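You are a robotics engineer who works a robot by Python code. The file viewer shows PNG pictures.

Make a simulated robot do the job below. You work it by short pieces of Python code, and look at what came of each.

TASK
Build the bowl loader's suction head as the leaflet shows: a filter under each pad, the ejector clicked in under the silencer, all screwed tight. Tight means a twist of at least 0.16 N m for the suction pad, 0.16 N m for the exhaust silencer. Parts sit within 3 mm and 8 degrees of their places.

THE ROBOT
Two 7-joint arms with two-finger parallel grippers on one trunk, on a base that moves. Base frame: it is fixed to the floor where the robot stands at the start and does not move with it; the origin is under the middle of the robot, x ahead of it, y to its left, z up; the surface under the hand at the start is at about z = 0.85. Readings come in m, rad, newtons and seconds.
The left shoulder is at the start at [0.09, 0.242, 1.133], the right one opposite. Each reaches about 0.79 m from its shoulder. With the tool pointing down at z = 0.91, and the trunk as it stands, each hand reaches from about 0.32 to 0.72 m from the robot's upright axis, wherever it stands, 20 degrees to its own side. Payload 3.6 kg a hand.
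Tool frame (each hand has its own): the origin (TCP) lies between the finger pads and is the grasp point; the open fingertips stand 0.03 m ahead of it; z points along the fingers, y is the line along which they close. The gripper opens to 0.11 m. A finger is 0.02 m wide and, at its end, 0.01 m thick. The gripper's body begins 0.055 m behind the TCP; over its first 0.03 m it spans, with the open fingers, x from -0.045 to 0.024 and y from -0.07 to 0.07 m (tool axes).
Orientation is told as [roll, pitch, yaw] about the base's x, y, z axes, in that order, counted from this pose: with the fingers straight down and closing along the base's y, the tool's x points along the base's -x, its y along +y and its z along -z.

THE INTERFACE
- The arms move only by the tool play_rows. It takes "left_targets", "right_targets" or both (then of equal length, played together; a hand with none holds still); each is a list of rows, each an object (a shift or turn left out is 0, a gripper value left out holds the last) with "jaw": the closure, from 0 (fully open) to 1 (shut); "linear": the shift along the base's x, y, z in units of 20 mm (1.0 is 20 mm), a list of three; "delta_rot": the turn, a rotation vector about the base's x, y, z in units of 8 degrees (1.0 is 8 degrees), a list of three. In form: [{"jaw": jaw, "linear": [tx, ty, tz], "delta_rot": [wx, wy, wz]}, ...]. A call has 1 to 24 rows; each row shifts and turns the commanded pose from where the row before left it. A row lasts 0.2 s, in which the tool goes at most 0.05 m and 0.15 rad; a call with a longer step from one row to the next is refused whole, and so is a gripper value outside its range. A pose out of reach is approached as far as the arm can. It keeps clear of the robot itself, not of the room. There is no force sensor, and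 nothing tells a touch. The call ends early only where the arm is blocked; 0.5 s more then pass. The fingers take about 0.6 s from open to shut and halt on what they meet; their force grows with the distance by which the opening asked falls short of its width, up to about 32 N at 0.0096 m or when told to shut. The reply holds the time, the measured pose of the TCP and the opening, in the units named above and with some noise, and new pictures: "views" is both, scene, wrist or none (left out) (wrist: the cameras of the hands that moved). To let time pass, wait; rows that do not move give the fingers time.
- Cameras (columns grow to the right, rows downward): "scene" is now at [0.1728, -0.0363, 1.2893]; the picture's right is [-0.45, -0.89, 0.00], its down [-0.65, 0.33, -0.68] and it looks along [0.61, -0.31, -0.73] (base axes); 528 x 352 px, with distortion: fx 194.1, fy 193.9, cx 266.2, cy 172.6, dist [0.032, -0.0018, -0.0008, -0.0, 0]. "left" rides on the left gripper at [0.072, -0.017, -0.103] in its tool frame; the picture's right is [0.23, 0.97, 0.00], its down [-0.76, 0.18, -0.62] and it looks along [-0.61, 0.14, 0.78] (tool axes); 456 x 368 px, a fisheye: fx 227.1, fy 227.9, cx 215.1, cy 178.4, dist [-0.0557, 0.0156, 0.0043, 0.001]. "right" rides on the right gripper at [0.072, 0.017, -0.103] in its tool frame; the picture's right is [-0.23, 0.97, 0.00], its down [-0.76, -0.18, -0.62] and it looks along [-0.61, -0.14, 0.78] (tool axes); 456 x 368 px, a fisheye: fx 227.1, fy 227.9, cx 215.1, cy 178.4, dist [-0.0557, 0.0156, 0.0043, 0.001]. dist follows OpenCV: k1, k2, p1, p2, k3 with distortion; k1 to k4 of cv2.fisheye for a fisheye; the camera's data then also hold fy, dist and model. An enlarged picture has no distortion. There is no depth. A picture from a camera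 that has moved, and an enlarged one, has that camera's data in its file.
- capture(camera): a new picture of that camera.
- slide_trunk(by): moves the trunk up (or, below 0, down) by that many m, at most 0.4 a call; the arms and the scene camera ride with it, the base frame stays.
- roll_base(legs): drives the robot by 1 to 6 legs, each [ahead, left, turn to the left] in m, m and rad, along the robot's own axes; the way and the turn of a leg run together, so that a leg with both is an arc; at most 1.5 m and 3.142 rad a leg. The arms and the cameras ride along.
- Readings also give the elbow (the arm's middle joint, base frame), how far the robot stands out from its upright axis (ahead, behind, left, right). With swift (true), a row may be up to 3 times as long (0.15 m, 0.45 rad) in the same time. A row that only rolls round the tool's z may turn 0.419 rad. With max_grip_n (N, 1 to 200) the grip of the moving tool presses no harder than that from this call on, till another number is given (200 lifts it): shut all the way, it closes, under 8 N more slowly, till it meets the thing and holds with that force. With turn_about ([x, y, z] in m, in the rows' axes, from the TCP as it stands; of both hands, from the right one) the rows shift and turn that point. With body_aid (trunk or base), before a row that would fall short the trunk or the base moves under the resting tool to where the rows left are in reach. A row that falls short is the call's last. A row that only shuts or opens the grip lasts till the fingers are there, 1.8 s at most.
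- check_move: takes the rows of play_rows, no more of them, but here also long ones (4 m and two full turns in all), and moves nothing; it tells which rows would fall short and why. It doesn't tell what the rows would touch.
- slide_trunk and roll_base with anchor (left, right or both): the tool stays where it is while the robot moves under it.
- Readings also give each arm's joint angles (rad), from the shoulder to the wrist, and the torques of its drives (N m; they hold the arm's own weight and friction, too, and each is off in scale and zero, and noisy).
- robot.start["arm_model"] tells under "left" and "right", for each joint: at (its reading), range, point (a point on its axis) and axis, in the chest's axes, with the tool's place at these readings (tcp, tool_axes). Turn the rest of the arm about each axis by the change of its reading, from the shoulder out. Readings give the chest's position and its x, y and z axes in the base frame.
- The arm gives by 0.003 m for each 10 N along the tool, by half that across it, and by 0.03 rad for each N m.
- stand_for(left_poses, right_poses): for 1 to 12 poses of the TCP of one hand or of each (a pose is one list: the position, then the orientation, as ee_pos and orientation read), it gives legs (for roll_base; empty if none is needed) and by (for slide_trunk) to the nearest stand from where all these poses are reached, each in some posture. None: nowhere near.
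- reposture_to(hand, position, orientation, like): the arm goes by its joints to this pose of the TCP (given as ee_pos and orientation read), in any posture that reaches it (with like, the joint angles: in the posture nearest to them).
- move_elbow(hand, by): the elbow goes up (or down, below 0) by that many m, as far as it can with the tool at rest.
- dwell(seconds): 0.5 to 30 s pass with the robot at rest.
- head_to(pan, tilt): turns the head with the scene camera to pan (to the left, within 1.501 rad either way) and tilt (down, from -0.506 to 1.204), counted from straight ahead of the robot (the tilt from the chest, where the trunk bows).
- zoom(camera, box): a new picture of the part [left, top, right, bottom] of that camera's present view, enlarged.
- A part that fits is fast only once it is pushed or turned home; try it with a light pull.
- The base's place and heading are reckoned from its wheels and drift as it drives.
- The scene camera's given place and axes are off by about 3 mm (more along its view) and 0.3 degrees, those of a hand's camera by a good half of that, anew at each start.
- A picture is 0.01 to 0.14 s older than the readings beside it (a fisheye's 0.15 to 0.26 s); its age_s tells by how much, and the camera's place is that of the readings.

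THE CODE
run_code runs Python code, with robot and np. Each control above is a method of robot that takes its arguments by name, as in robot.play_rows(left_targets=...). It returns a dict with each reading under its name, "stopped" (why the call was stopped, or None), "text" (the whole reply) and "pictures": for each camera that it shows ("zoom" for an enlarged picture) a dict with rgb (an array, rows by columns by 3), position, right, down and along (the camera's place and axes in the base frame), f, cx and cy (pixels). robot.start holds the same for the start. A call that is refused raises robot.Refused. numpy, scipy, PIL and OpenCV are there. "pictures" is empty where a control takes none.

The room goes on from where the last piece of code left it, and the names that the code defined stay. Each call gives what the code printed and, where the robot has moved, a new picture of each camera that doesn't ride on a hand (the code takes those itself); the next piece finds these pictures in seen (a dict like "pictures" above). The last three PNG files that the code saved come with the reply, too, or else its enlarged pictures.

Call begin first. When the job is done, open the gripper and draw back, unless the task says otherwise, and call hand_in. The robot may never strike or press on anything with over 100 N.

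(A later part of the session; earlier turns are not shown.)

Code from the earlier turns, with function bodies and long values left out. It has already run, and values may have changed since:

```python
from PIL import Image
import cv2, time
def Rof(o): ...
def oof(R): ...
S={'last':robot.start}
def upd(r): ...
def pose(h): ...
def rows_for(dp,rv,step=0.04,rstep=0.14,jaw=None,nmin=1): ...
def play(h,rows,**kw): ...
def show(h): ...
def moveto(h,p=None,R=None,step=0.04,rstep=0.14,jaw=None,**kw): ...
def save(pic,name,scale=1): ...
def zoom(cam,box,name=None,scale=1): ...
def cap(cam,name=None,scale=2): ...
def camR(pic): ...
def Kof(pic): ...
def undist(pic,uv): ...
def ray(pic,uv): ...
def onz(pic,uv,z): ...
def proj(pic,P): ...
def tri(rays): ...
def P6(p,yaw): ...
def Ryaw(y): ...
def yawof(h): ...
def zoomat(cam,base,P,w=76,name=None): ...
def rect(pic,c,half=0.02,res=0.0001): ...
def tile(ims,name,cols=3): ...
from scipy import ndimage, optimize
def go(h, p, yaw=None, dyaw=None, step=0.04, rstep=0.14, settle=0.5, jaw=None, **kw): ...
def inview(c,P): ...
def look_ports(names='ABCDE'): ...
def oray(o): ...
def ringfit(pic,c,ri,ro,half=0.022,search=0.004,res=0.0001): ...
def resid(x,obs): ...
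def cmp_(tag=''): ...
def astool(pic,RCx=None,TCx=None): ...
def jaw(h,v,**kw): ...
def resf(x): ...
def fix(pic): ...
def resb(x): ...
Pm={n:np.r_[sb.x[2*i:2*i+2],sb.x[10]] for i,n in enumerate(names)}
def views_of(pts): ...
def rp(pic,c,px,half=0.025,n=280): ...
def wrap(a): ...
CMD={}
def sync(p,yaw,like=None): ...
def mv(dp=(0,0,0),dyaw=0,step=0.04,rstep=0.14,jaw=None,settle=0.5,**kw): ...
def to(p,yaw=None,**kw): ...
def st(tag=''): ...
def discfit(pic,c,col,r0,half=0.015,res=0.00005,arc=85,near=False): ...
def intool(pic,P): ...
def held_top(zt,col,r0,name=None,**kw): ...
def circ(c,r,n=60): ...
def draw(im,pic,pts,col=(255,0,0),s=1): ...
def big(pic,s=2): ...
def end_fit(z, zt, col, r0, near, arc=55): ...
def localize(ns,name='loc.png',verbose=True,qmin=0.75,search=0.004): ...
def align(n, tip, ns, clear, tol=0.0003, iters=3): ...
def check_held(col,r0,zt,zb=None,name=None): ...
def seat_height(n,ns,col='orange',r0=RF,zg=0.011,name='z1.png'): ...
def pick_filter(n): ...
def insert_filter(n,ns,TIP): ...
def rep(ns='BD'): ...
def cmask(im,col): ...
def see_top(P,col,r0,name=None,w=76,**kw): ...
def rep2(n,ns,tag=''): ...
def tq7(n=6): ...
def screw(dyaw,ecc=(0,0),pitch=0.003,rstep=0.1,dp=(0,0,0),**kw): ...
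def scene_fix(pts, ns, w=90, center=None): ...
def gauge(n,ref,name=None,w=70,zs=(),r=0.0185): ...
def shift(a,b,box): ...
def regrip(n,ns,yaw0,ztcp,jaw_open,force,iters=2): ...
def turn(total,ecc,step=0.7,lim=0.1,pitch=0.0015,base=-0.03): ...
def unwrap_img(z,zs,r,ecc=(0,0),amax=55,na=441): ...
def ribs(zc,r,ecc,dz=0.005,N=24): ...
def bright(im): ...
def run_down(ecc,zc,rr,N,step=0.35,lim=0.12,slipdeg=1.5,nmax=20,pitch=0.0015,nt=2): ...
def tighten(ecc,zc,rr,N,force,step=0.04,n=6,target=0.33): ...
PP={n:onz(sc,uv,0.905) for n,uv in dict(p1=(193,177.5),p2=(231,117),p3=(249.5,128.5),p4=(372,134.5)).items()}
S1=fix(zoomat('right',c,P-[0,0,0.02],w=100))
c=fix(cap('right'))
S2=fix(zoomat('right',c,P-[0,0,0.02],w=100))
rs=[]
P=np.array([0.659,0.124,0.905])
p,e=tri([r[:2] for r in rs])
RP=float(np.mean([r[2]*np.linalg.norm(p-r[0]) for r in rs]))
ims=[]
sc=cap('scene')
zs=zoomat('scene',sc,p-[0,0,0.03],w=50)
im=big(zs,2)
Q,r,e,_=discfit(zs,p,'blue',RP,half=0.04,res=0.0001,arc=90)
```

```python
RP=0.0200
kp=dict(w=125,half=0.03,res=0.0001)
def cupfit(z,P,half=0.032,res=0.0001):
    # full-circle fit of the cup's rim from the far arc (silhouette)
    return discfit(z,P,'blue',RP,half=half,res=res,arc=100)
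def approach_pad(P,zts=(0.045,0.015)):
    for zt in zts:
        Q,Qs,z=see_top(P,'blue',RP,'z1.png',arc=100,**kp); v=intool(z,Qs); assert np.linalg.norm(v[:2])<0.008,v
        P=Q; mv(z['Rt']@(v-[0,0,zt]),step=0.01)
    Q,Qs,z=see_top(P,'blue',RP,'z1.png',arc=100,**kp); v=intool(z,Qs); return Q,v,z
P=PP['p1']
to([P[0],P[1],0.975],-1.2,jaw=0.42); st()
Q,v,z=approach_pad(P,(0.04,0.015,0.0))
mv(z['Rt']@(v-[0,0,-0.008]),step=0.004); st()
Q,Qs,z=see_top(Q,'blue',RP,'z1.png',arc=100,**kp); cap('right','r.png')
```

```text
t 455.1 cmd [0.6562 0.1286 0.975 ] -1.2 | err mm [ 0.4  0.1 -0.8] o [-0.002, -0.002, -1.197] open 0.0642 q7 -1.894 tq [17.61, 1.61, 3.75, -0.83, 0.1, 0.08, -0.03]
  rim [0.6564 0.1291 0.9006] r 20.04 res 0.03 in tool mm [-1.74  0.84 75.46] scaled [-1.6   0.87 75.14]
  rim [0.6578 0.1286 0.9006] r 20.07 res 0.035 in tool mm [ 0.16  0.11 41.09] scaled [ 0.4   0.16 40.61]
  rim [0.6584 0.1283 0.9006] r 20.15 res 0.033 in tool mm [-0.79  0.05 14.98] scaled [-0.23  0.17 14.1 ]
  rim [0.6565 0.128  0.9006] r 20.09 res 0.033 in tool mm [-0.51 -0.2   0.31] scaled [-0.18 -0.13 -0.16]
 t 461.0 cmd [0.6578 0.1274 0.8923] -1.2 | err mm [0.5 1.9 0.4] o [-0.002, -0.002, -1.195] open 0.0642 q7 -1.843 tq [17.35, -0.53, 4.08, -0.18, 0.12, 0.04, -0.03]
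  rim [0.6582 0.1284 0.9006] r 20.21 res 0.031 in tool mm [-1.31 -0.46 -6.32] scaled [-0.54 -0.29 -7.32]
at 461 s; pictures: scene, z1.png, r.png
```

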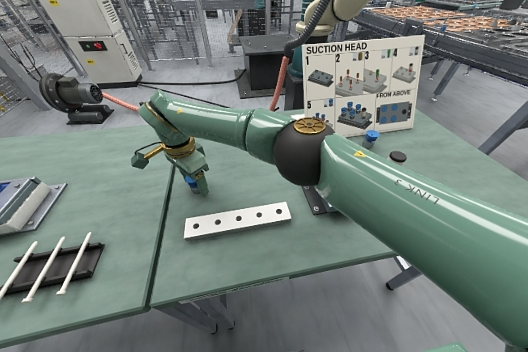

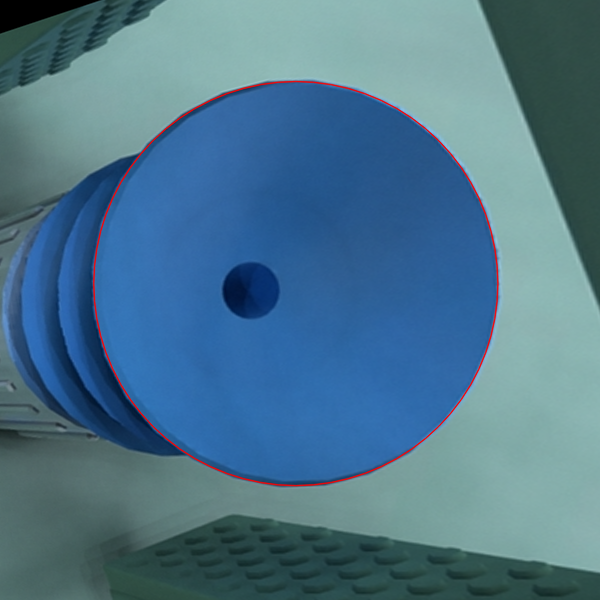

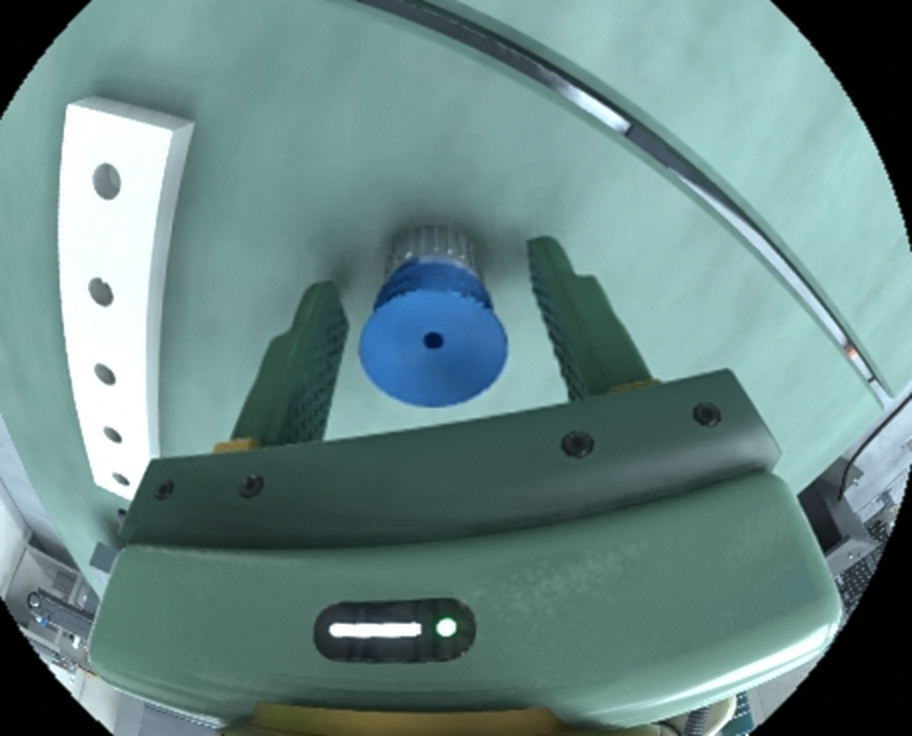

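```python
mv(z['Rt']@np.array([-0.0005,-0.0003,0.001]),step=0.003)
Q,Qs,z=see_top(Q,'blue',RP,arc=100,**kp); v=intool(z,Qs)
jaw('right',1.0,max_grip_n=12); upd(robot.dwell(seconds=0.5)); st('gripped')
mv([0,0,0.02],step=0.005); st()
c=cap('right'); z=fix(zoomat('right',astool(c),[0,0,0.01],w=130)); im=big(z,2); zt_=astool(z)
for zz,rr in [(v[2],RP),(v[2]+0.026,0.0165),(v[2]+0.051,0.0165)]: draw(im,zt_,circ([0,0,zz],rr),(255,0,0),2)
Image.fromarray(im).save('z1.png')
sc=cap('scene'); save(zoomat('scene',sc,CMD['p']-[0,0,0.015],w=50),'z2.png',2)
```

```text
rim [0.6574 0.1276 0.9006] r 20.3 res 0.037 in tool mm [-0.73 -0.2  -7.64] scaled [ 0.35  0.04 -9.04]
gripped t 464.9 cmd [0.6577 0.1268 0.8913] -1.2 | err mm [-0.9  1.2  2.1] o [0.001, -0.002, -1.197] open 0.0378 q7 -1.829 tq [16.85, -0.69, 3.5, -0.89, -0.05, 0.11, -0.08]
 t 466.8 cmd [0.6577 0.1268 0.9113] -1.2 | err mm [-0.6 -0.1  1.3] o [-0.001, 0.002, -1.197] open 0.0378 q7 -1.847 tq [17.35, -0.43, 4.11, -0.29, -0.01, 0.08, -0.01]
at 467 s; pictures: scene, z1.png, z2.png
```

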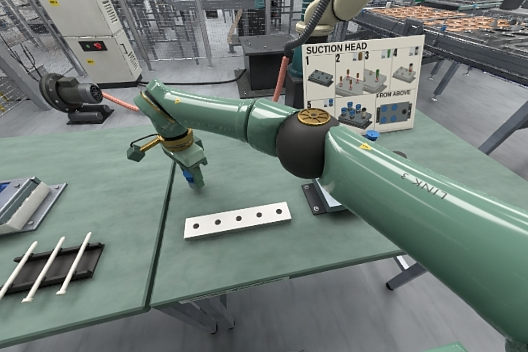

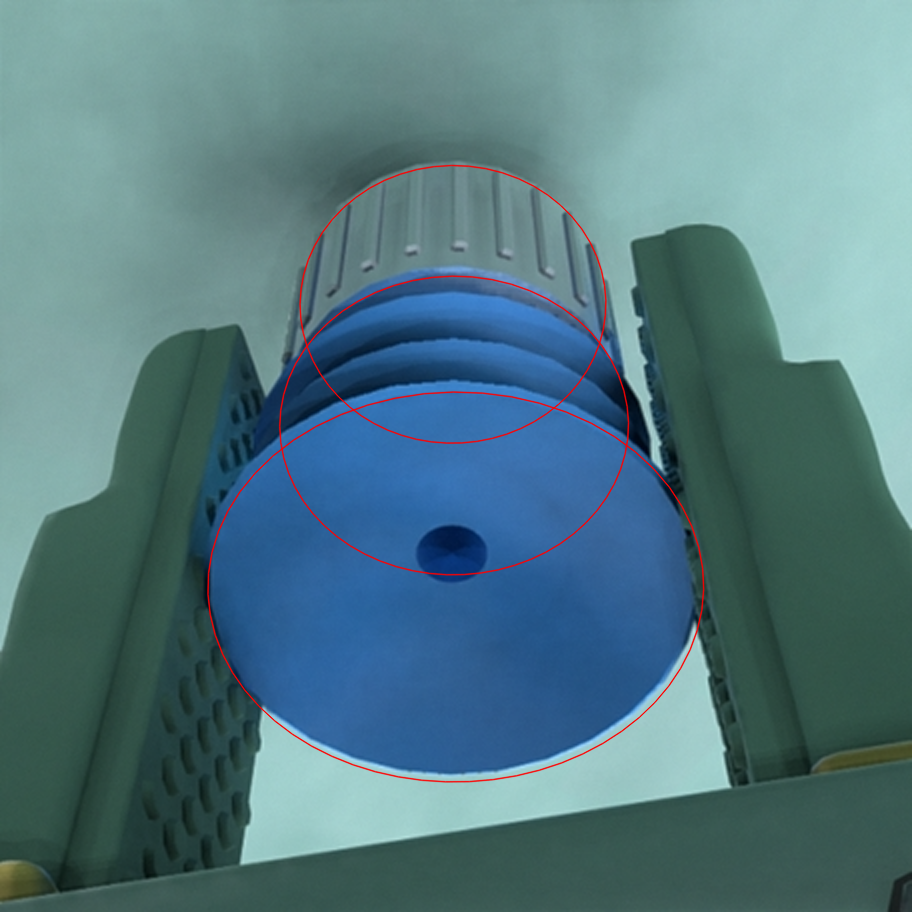

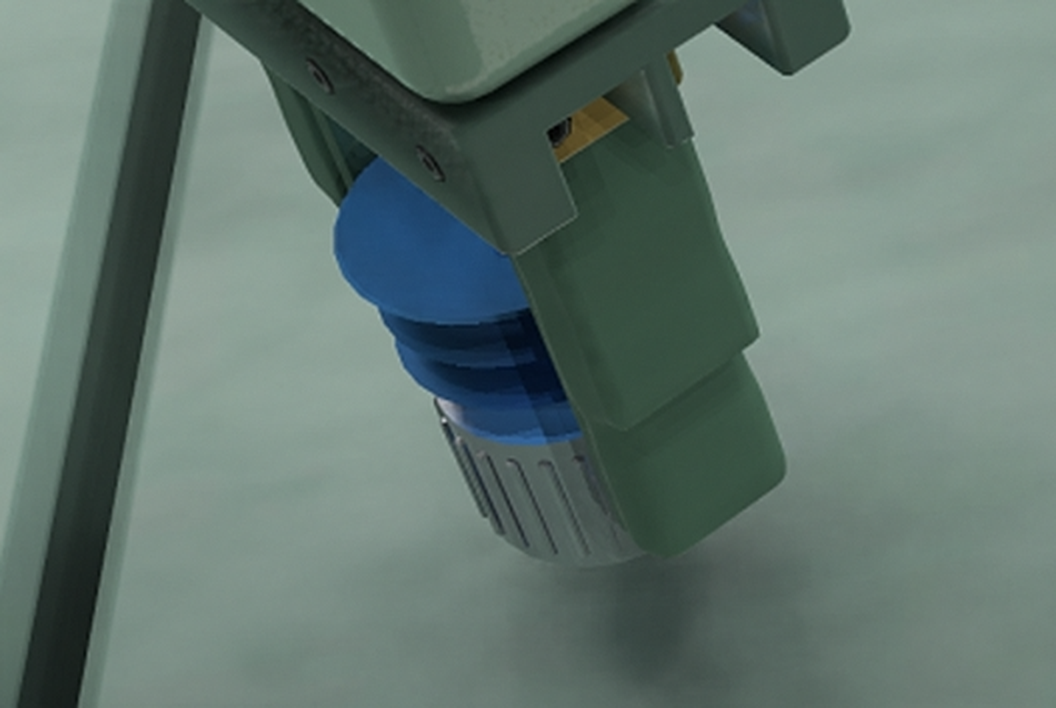

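```python
to([CMD['p'][0],CMD['p'][1],1.03],step=0.02,settle=0); to([Pm['A'][0],Pm['A'][1],1.03],-0.55,step=0.03,settle=0); to([Pm['A'][0],Pm['A'][1],0.995],step=0.015); st()
TIP=np.array([0.0002,0,0.043])
e,pt,Rt=align('A',TIP,'BCD',0.014,tol=0.0005,iters=2)
c=cap('right','r.png'); z=fix(zoomat('right',astool(c),[0,0,0.01],w=130)); im=big(z,2); zt_=astool(z)
for zz,rr in [(-0.008,RP),(0.018,0.0165),(0.043,0.0165)]: draw(im,zt_,circ([0,0,zz],rr),(255,0,0),2)
Image.fromarray(im).save('z1.png')
sc=cap('scene'); save(zoomat('scene',sc,Pm['A']+[0,0,0.02],w=60),'z2.png',2); st()
```

```text
t 472.8 cmd [ 0.5   -0.184  0.995] -0.55 | err mm [-0.  -1.   1.2] o [0.0, -0.001, -0.548] open 0.0378 q7 -2.548 tq [14.94, -1.58, 7.07, -1.39, 0.07, 0.11, -0.06]
  loc [('B', np.float64(1.43)), ('C', np.float64(1.54)), ('D', np.float64(1.41))] pt [ 0.5    -0.1838  0.9959] o [ 0.0015 -0.001  -0.5464] cost 3.9 pt-cmd [-0.1  0.2  0.9]
  err mm [  0.2   -0.37 -24.77]
  loc [('B', np.float64(1.41)), ('C', np.float64(1.54)), ('D', np.float64(1.37))] pt [ 0.4994 -0.1836  0.9711] o [ 0.0021 -0.0023 -0.5458] cost 0.8 pt-cmd [-0.9  0.8  0.9]
  err mm [ 0.73 -0.53  0.06]
  loc [('B', np.float64(1.41)), ('C', np.float64(1.54)), ('D', np.float64(1.38))] pt [ 0.5    -0.1837  0.9714] o [ 3.000e-04 -8.000e-04 -5.463e-01] cost 0.7 pt-cmd [-0.9  1.2  1.1]
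  err mm [ 0.15 -0.38 -0.22]
 t 475.5 cmd [ 0.501  -0.1849  0.9703] -0.55 | err mm [0.4 1.1 0.4] o [0.0, -0.001, -0.548] open 0.0378 q7 -2.515 tq [14.9, -0.96, 6.76, -0.73, 0.01, 0.14, 0.01]
at 475 s; pictures: scene, r.png, z1.png, z2.png
```

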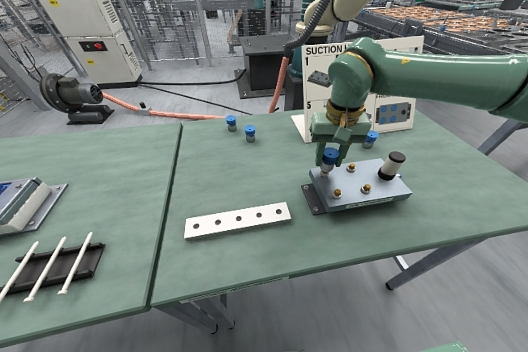

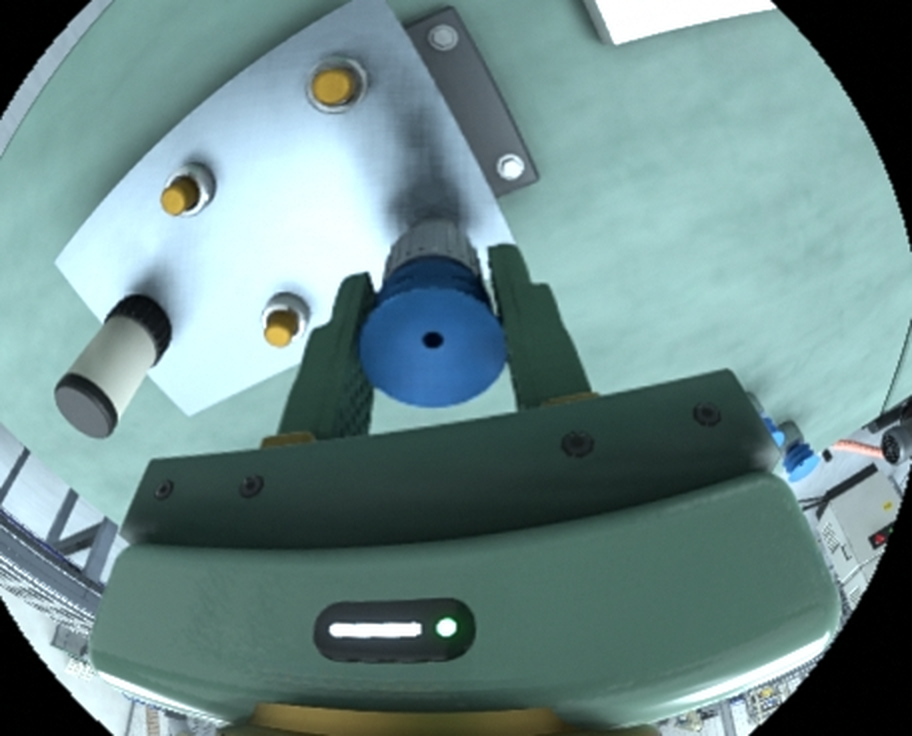

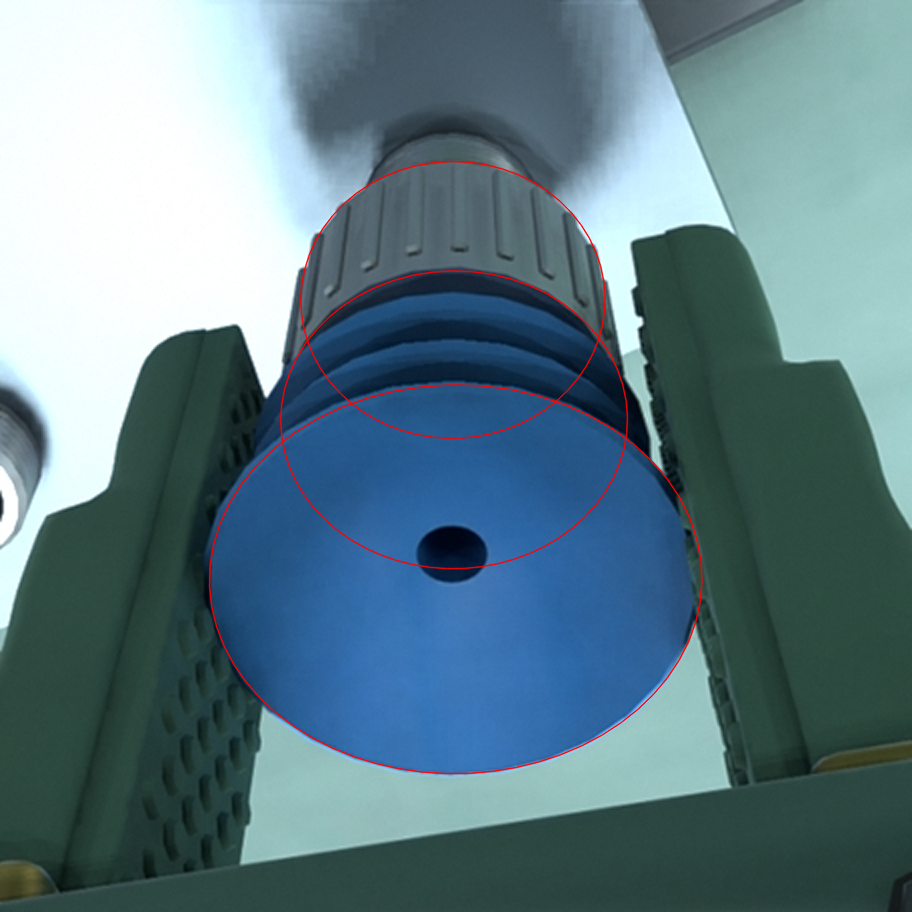

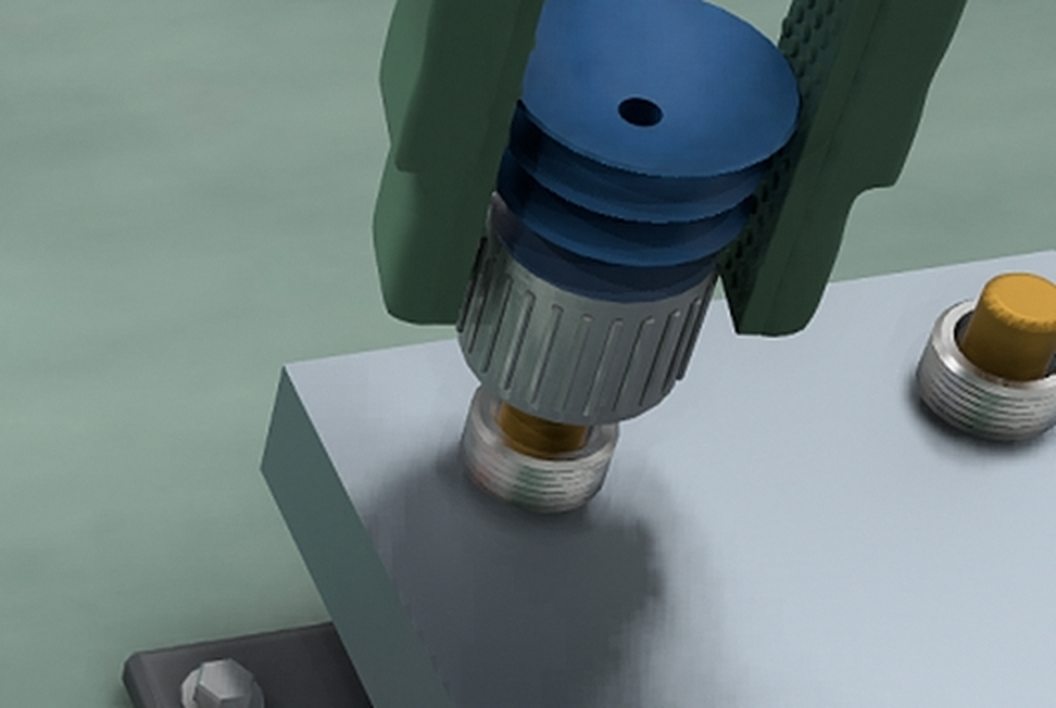

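```python
TIP=np.array([0.0,-0.0001,0.043])
def lower_on(n,ns,maxn=10):
    for d in (0.006,0.001):
        tp,pt=rep2(n,ns); assert np.linalg.norm(tp[:2])<0.002; mv([-tp[0]*0.7,-tp[1]*0.7,d-tp[2]],step=0.003)
    tp,pt=rep2(n,ns); g=[pt[2]-CMD['p'][2]]
    for i in range(maxn):
        k=0.5 if tp[2]>-0.003 else 0
        mv([-tp[0]*k,-tp[1]*k,-0.0015],step=0.001); tp,pt=rep2(n,ns)
        if pt[2]-CMD['p'][2]-np.median(g)>0.0015: break
        g.append(pt[2]-CMD['p'][2])
    return tp
def held_overlay(name='z1.png',zc=-0.008):
    c=cap('right'); z=fix(zoomat('right',astool(c),[0,0,0.01],w=130)); im=big(z,2); zt_=astool(z)
    for zz,rr in [(zc,RP),(zc+0.026,0.0165),(zc+0.051,0.0165)]: draw(im,zt_,circ([0,0,zz],rr),(255,0,0),2)
    Image.fromarray(im).save(name)
tp=lower_on('A','BCD'); held_overlay()
sc=cap('scene'); save(zoomat('scene',sc,Pm['A']+[0,0,0.01],w=60),'z2.png',2); st()
```

```text
tip-port [-0.03  0.2  14.22] pt-cmd [-0.9  1.2  1.1] tilt [ 0.    -0.001] yaw err 0.004 q7 -2.515 tq [14.9, 6.76, 0.01]
 tip-port [ 0.17 -0.13  5.8 ] pt-cmd [-0.8  1.   0.9] tilt [ 0.001 -0.001] yaw err 0.004 q7 -2.506 tq [15.1, 6.76, -0.02]
 tip-port [ 0.42 -0.69  1.44] pt-cmd [-0.4  0.4  1.3] tilt [ 0.001 -0.001] yaw err 0.004 q7 -2.503 tq [14.71, 7.0, -0.01]
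 tip-port [-0.34  0.1   0.13] pt-cmd [-1.   0.8  1.5] tilt [ 0.001 -0.002] yaw err 0.004 q7 -2.498 tq [14.13, 7.08, -0.01]
 tip-port [ 0.51 -0.06 -1.54] pt-cmd [-0.3  0.6  1.3] tilt [ 0.002 -0.001] yaw err 0.004 q7 -2.498 tq [14.97, 6.87, -0.01]
 tip-port [ 0.3  -0.26 -3.46] pt-cmd [-0.3  0.4  0.9] tilt [ 0.001 -0.002] yaw err 0.004 q7 -2.494 tq [14.63, 6.44, -0.08]
 tip-port [ 0.68 -0.39 -5.43] pt-cmd [0.2 0.3 0.5] tilt [ 0.    -0.001] yaw err 0.003 q7 -2.492 tq [14.57, 6.68, -0.03]
 tip-port [ 0.67 -0.39 -5.45] pt-cmd [0.2 0.3 1.9] tilt [ 0. -0.] yaw err 0.003 q7 -2.494 tq [13.43, 5.91, 0.0]
 tip-port [ 0.72 -0.41 -5.47] pt-cmd [0.2 0.3 3.4] tilt [ 0.    -0.001] yaw err 0.003 q7 -2.494 tq [11.65, 5.21, -0.01]
 t 485.0 cmd [ 0.5006 -0.1846  0.9483] -0.55 | err mm [ 0.  -1.8  2.8] o [0.0, -0.001, -0.548] open 0.0378 q7 -2.494 tq [11.65, -1.04, 5.21, 0.5, 0.53, 0.21, -0.01]
at 485 s; pictures: scene, loc.png, z1.png, z2.png
```

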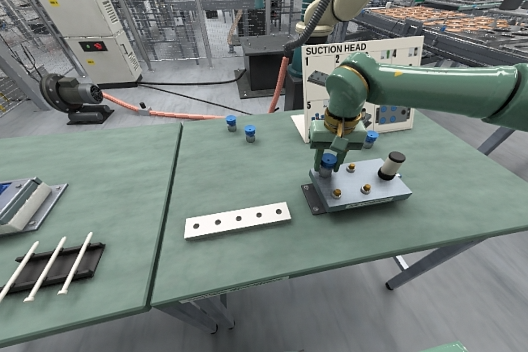

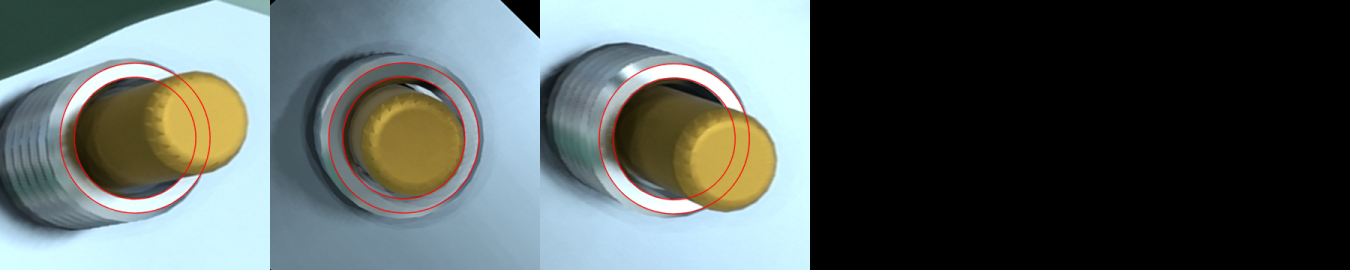

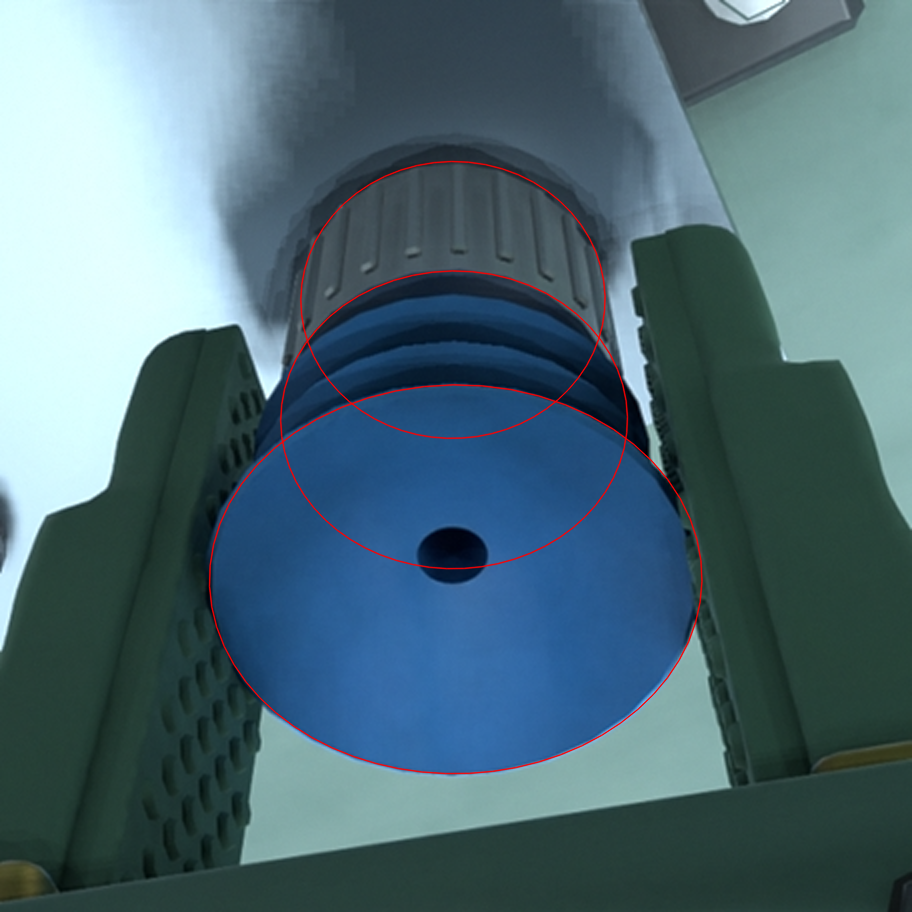

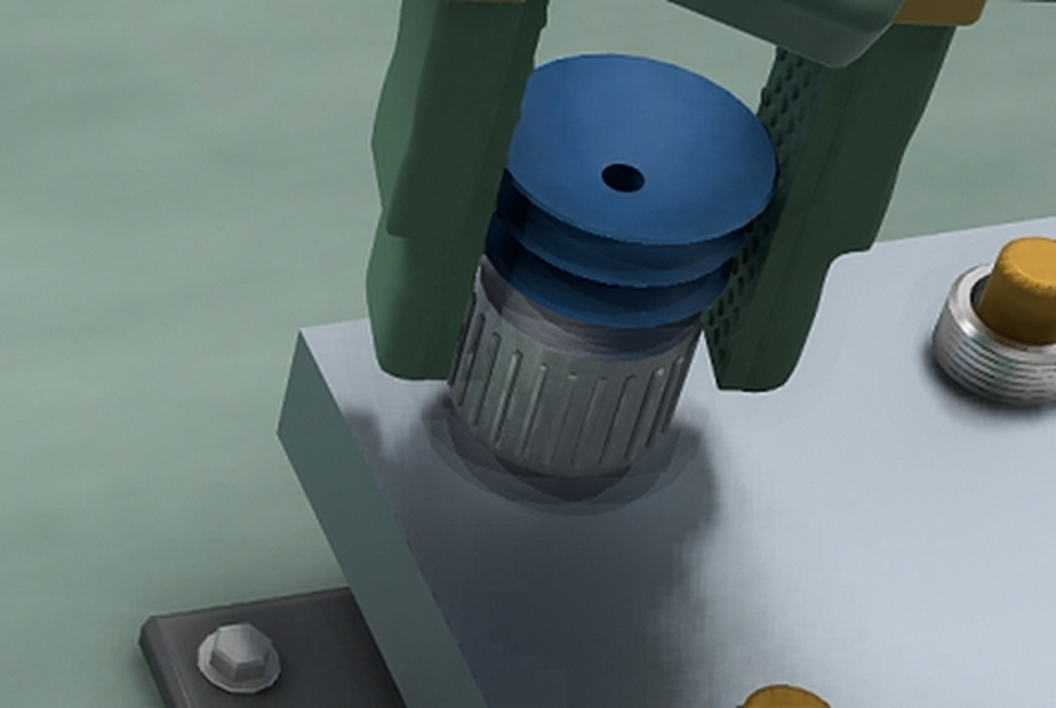

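```python
mv([-0.0006,0.0004,0.0005],step=0.001); tp,pt=rep2('A','BCD')
for i in range(3):
    screw(-0.4,(0,0),pitch=0.0015); upd(robot.dwell(seconds=0.5)); tp,pt=rep2('A','BCD',str(round(CMD['yaw'],2)))
held_overlay()
```

```text
tip-port [ 0.75 -0.42 -5.49] pt-cmd [ 0.8 -0.1  2.9] tilt [ 0.001 -0.002] yaw err 0.004 q7 -2.492 tq [11.21, 4.5, -0.02]
-0.95 tip-port [ 0.59 -0.63 -5.3 ] pt-cmd [ 0.6 -0.3  3.2] tilt [ 0.002 -0.003] yaw err 0.003 q7 -2.107 tq [11.41, 4.98, 0.01]
-1.35 tip-port [ 0.22 -0.58 -5.5 ] pt-cmd [ 0.3 -0.3  3.1] tilt [ 0.001 -0.001] yaw err 0.004 q7 -1.724 tq [11.04, 4.83, 0.0]
-1.75 tip-port [-0.12 -0.62 -5.71] pt-cmd [-0.1 -0.5  3. ] tilt [0.002 0.003] yaw err 0.001 q7 -1.351 tq [12.65, 5.93, 0.01]
at 491 s; pictures: scene, loc.png, z1.png
```

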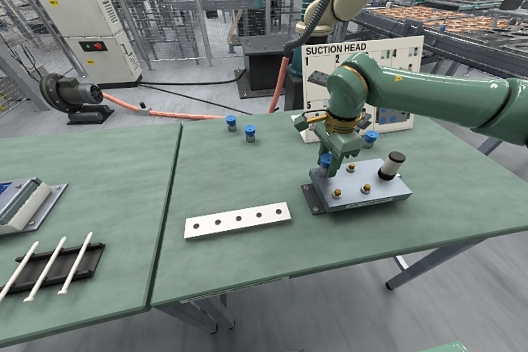

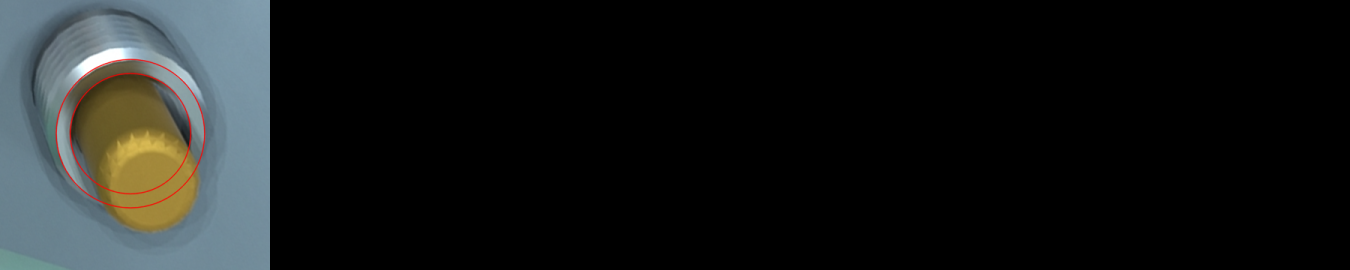

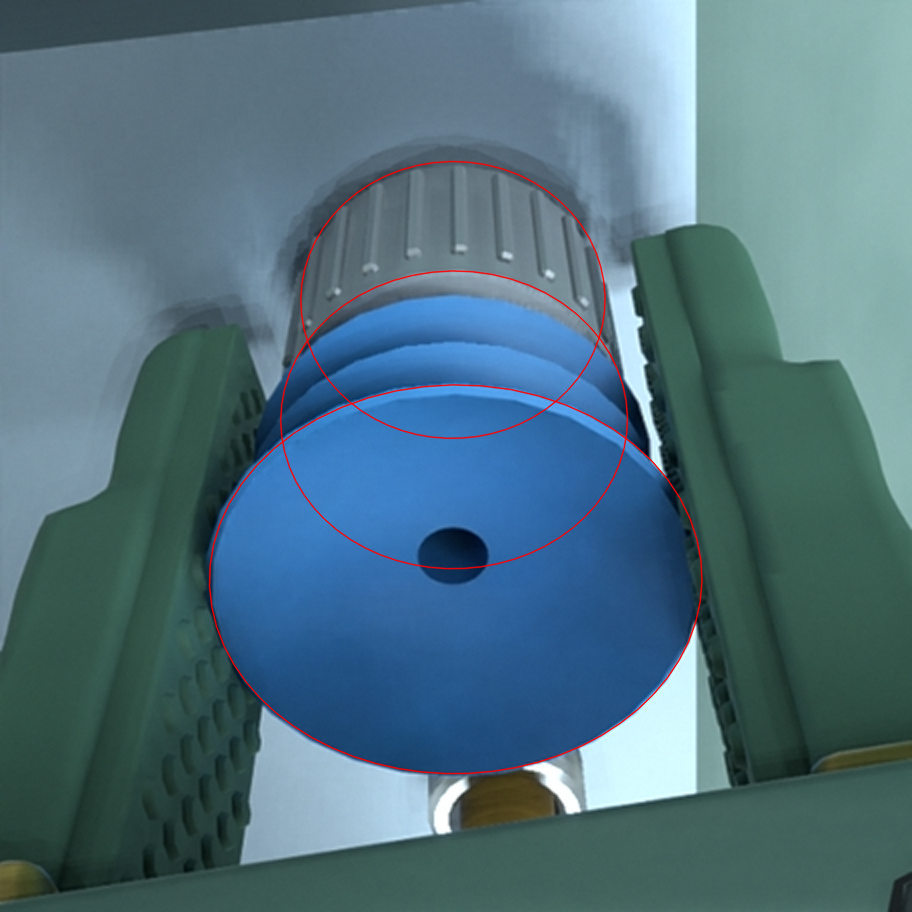

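```python
ecc=np.array([0.0007,0,0])
ph,k,im,g=ribs(0.031,0.0168,ecc); print(ph,k)
NP=k
print(run_down(ecc,0.031,0.0168,NP,step=0.7))
def pulltest(up=0.005):
    z0=S['last']['right_ee_pos'][2]; q0=S['last']['right_joint torques'][0]
    mv([0,0,up],step=0.001); z1=S['last']['right_ee_pos'][2]; q1=S['last']['right_joint torques'][0]
    mv([0,0,-up+0.0015],step=0.001); print('  pull: z',z0,z1,S['last']['right_ee_pos'][2],'tq1',q0,q1,S['last']['right_joint torques'][0]); return z1-z0
pulltest(0.004)
```

```text
-4.863430243734662 24
  turned 0.7 q7 -0.689 tq7 -0.03 -0.03 slip 0.98 24 z 0.9509 err [-0.6 -0.9  2.6] [12.72, -0.05, 5.37]
  turned 1.4 q7 -0.033 tq7 0.02 0.015 slip 1.94 24 z 0.9507 err [-0.5 -0.9  2.6] [12.37, -0.71, 5.61]
(1.4, True)
  pull: z 0.9507 0.9507 0.9507 tq1 12.37 15.88 14.43
at 499 s; pictures: scene, z2.png
```

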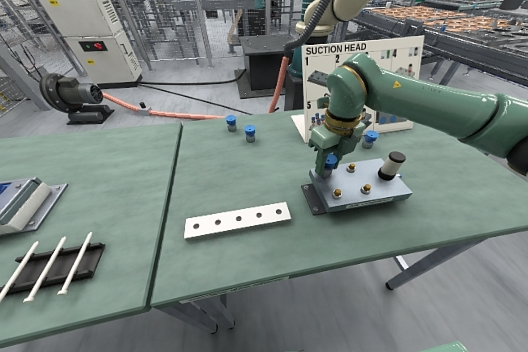

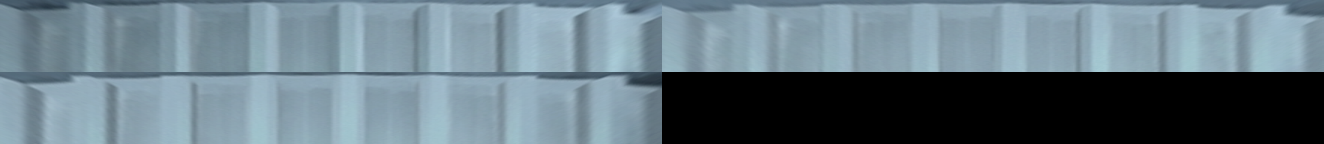

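```python
def ribs(zc,r,ecc,dz=0.005,N=24):
    c=cap('right'); z=zoomat('right',astool(c),[r*0.8,0.003,zc]); im=unwrap_img(z,np.linspace(zc+dz*1.8,zc-dz*1.8,72),r,ecc)
    g=np.log(im[16:56].astype(float).mean((0,2))+5); g=np.sqrt(np.abs(ndimage.gaussian_filter1d(g,1.5,order=1))); g=g-ndimage.gaussian_filter1d(g,25)
    a=np.radians(np.linspace(-55,55,len(g))); w=np.hanning(len(g))
    sp=[(abs((g*w*np.exp(-1j*k*a)).sum()),k) for k in range(14,40)]
    return np.degrees(np.angle((g*w*np.exp(-1j*N*a)).sum())/N),max(sp)[1],im,g
mv([0,0,-0.001])
print(run_down(ecc,0.031,0.0168,24,step=0.6,slipdeg=3))
ecc,pt=regrip('A','BCD',-0.45,0.9505,0.5,9)
print(run_down(ecc,0.031,0.0168,24,step=0.6,slipdeg=3))
held_overlay()
```

```text
turned 0.6 q7 0.506 tq7 -0.04 -0.02 slip 0.47 27 z 0.9503 err [-0.6 -0.1  1.8] [12.87, -0.59, 5.58]
  turned 1.2 q7 1.08 tq7 0.0 0.005 slip 1.05 27 z 0.9501 err [-0.7 -0.1  1.7] [13.29, 0.82, 6.01]
  turned 1.8 q7 1.679 tq7 0.05 0.0 slip 1.42 27 z 0.949 err [-0.2 -0.4  0.8] [13.44, 0.3, 6.05]
  turned 2.4 q7 2.29 tq7 0.04 0.01 slip 1.96 27 z 0.9488 err [-0.1 -0.5  0.7] [13.47, 0.16, 5.63]
  turned 2.96 q7 2.777 tq7 0.02 -0.015 slip 2.08 27 z 0.9488 err [-0.5 -1.4  0.9] [13.34, -0.83, 5.56]
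  turned 3.03 q7 2.838 tq7 -0.01 -0.005 slip 2.25 27 z 0.9488 err [-0.5 -1.4  0.9] [13.26, -0.21, 6.1]
(3.033, False)
  regrip ecc [-0.02  0.25  0.  ] z 0.9508 q7 -2.529
  turned 0.6 q7 -1.951 tq7 0.08 -0.075 slip -1.51 27 z 0.9499 err [-1.1  0.2  1.6] [14.8, -1.36, 6.79]
  turned 1.2 q7 -1.365 tq7 0.0 -0.085 slip -0.99 27 z 0.9498 err [-1.3  0.1  1.6] [15.42, -0.86, 7.79]
  turned 1.8 q7 -0.78 tq7 0.02 -0.005 slip -0.17 27 z 0.9496 err [-1.4  0.2  1.6] [15.9, -0.53, 7.45]
  turned 2.4 q7 -0.209 tq7 0.06 -0.01 slip -2.48 28 z 0.9495 err [-1.5  0.3  1.6] [15.86, -0.11, 8.24]
  turned 3.0 q7 0.361 tq7 0.04 0.005 slip -4.46 28 z 0.9494 err [-1.5  0.4  1.6] [15.41, 0.02, 7.99]
(3.0, True)
at 536 s; pictures: scene, loc.png, z2.png, z1.png
```

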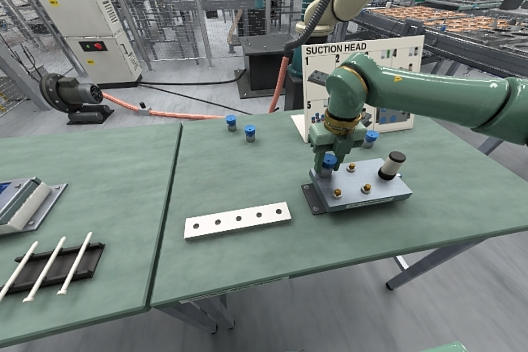

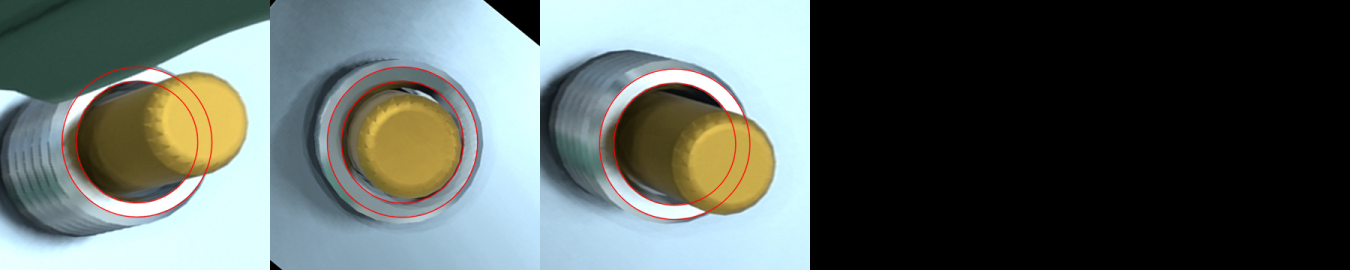

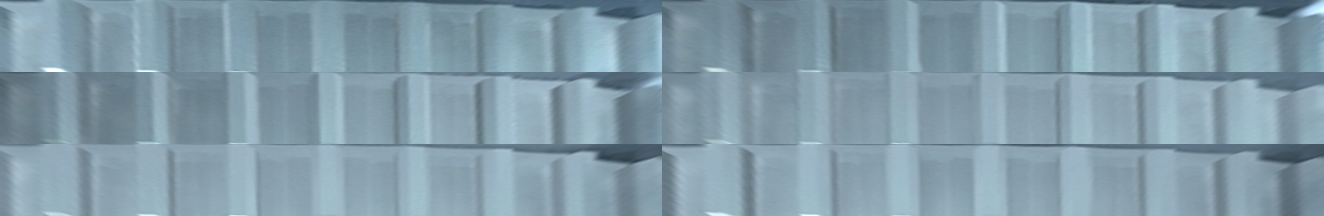

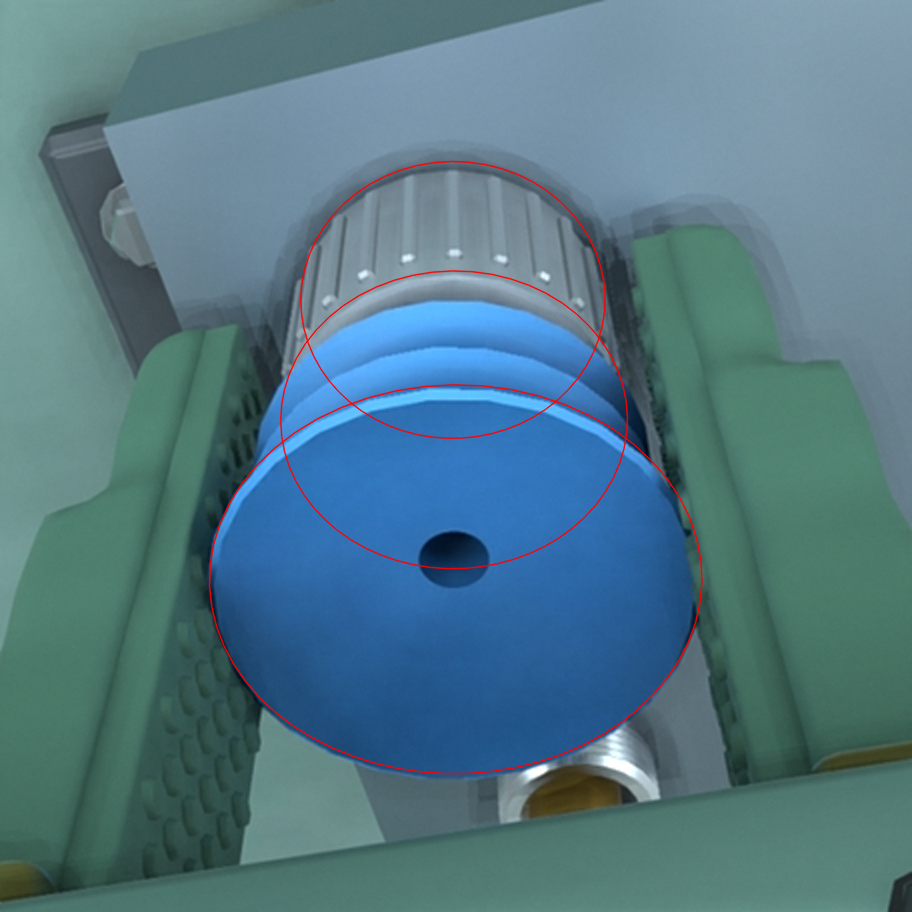

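```python
def run_down(ecc,zc,rr,N=25,step=0.45,nmax=20,pitch=0.0015,name='z2.png'):
    ph0,k,im,g=ribs(zc,rr,ecc,N=N); ims=[bright(im)]; done=0; hit=False; log=[]
    for i in range(nmax):
        d=min(step,2.85-S['last']['right_joint angles'][6])
        if d<0.1: break
        r=screw(-d,(ecc[0],0),pitch=pitch); t0=r['right_joint torques'][6]; t7=tq7(2); done+=d
        ph,k,im,g=ribs(zc,rr,ecc,N=N); ims.append(bright(im)); r=S['last']; log.append((round(done,2),t0,t7,r['right_ee_pos'][2],r['right_joint torques'][0]))
        if (t0+2*t7)/3>0.085: hit=True; break
    print('  (turn,t0,t7,z,tq1)',log,'q7',r['right_joint angles'][6],'HIT' if hit else '')
    tile([cv2.resize(i,None,fx=1.5,fy=1) for i in ims],name,2); return done,hit
d,hit=run_down(ecc,0.030,0.0168); zt=0.9492
while not hit and zt>0.9445:
    ecc,pt=regrip('A','BCD',-0.45,zt,0.5,9)
    d,hit=run_down(ecc,0.030,0.0168); zt-=0.0013
held_overlay()
sc=cap('scene'); save(zoomat('scene',sc,Pm['A']+[0,0,0.01],w=60),'z3.png',2); st()
```

```text
(turn,t0,t7,z,tq1) [(0.45, 0.01, -0.015, 0.9493, 15.83), (0.9, -0.01, 0.02, 0.9492, 15.84), (1.35, -0.04, -0.04, 0.9491, 15.95), (1.8, 0.0, 0.015, 0.949, 16.58), (2.25, 0.05, -0.005, 0.9489, 15.66), (2.67, 0.01, -0.02, 0.9488, 15.57)] q7 2.794 
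  regrip ecc [-0.2   0.48  0.  ] z 0.9491 q7 -2.529
  (turn,t0,t7,z,tq1) [(0.45, 0.02, -0.055, 0.9479, 15.77), (0.9, -0.02, -0.08, 0.9478, 15.8), (1.35, 0.05, 0.0, 0.9477, 15.67), (1.8, 0.07, -0.025, 0.9476, 15.34), (2.25, 0.03, -0.02, 0.9475, 16.74), (2.7, 0.06, 0.0, 0.9469, 15.92), (3.15, -0.03, 0.01, 0.9468, 16.94), (3.6, 0.01, -0.04, 0.9467, 16.95), (4.05, 0.03, -0.03, 0.9466, 16.66), (4.5, 0.03, -0.015, 0.9465, 16.62), (4.95, 0.04, -0.005, 0.9477, 16.85), (5.4, 0.04, 0.015, 0.9477, 17.03), (5.68, 0.06, 0.005, 0.9476, 16.89)] q7 2.808 
  regrip ecc [ 0.13 -0.64 -0.  ] z 0.9483 q7 -2.52
  (turn,t0,t7,z,tq1) [(0.45, 0.06, -0.04, 0.9467, 14.81), (0.9, 0.04, -0.03, 0.9466, 15.6), (1.35, -0.03, 0.0, 0.9465, 15.82), (1.8, 0.18, 0.115, 0.9465, 15.39)] q7 -0.789 HIT
 t 608.2 cmd [ 0.5008 -0.1848  0.9426] -2.25 | err mm [-0.5  0.5  3.9] o [-0.004, 0.004, -2.248] open 0.0368 q7 -0.789 tq [15.39, -0.55, 7.65, -1.24, -0.4, -0.19, 0.15]
at 608 s; pictures: scene, z2.png, z1.png, z3.png
```

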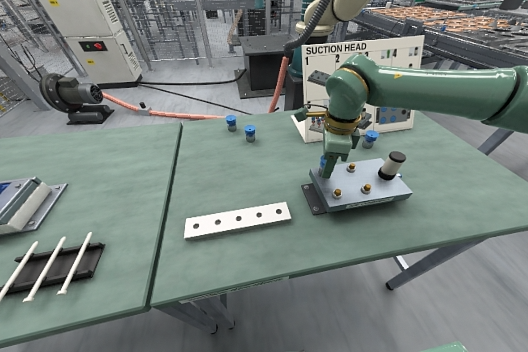

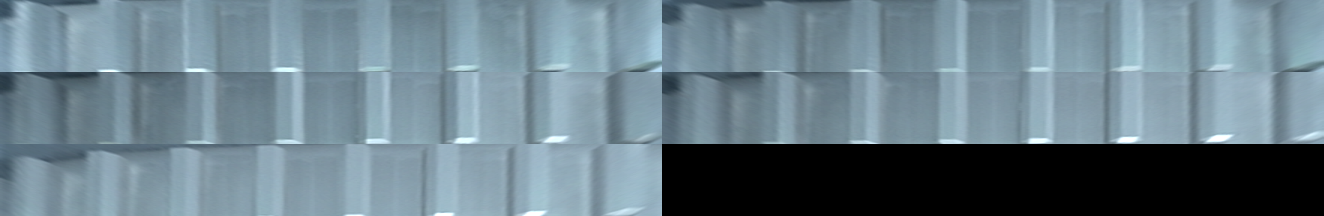

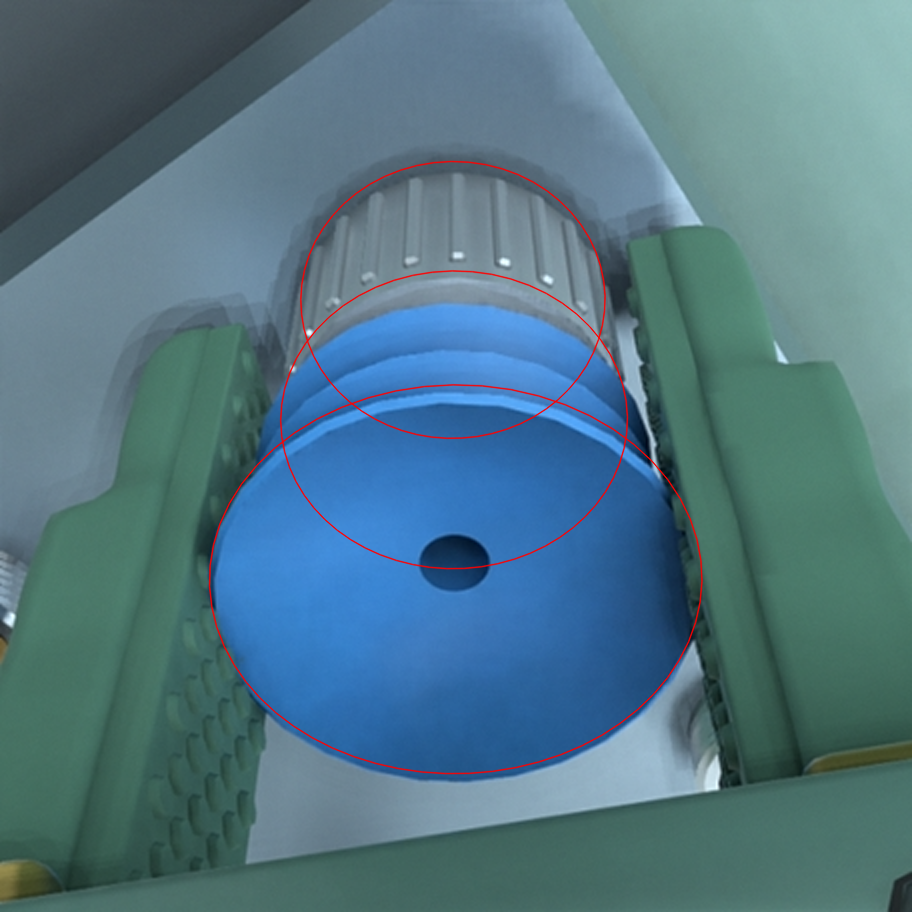

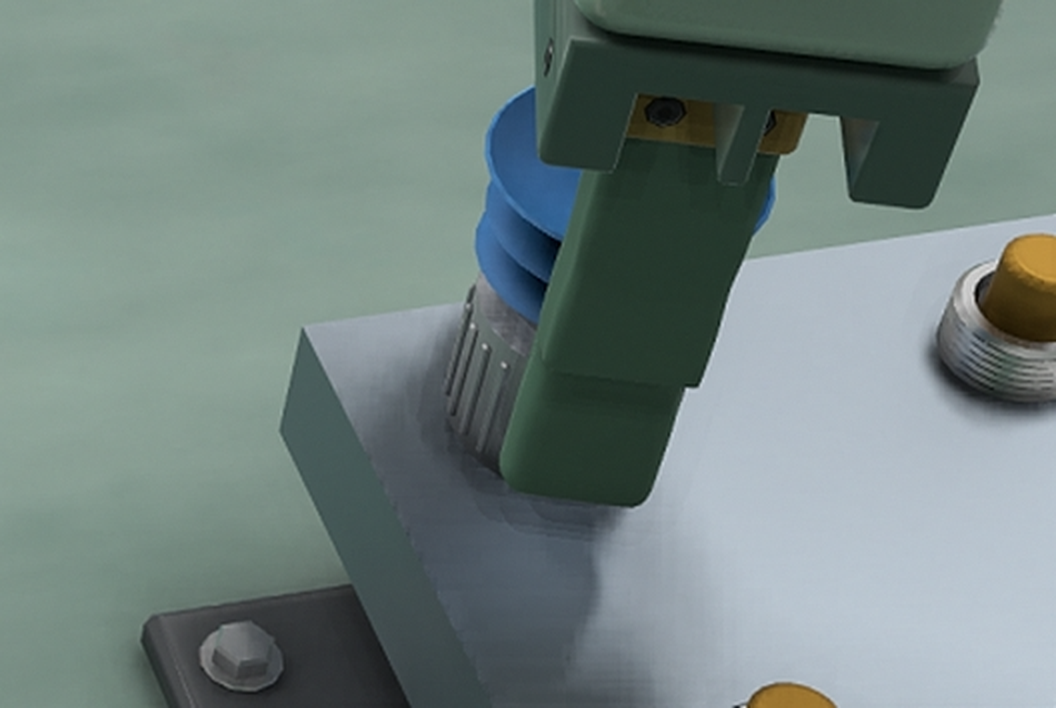

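```python
tighten(ecc,0.030,0.0168,25,18,step=0.035,n=12,target=0.35)
jaw('right',0.5); upd(robot.dwell(seconds=0.5)); print('free',tq7(3))
mv([0,0,0.08],step=0.015); st()
sc=cap('scene'); save(zoomat('scene',sc,Pm['A']+[0,0,0.01],w=60),'z3.png',2); cap('right','r.png')
```

```text
step 0 tq7 0.21 0.198 slip 0.11 of 2.01 open 0.0364
  step 1 tq7 0.28 0.227 slip 0.01 of 2.01 open 0.0364
  step 2 tq7 0.26 0.25 slip 0.2 of 2.01 open 0.0364
  step 3 tq7 0.22 0.232 slip 0.06 of 2.01 open 0.0364
  step 4 tq7 0.56 0.58 slip -0.05 of 2.01 open 0.0364
free -0.043
 t 627.5 cmd [ 0.5008 -0.1848  1.0226] -2.425 | err mm [-0.4  1.2  3.7] o [-0.004, 0.001, -2.431] open 0.0555 q7 -0.721 tq [14.32, -1.62, 6.86, -1.44, -0.04, 0.01, -0.06]
at 628 s; pictures: scene, z3.png, r.png
```

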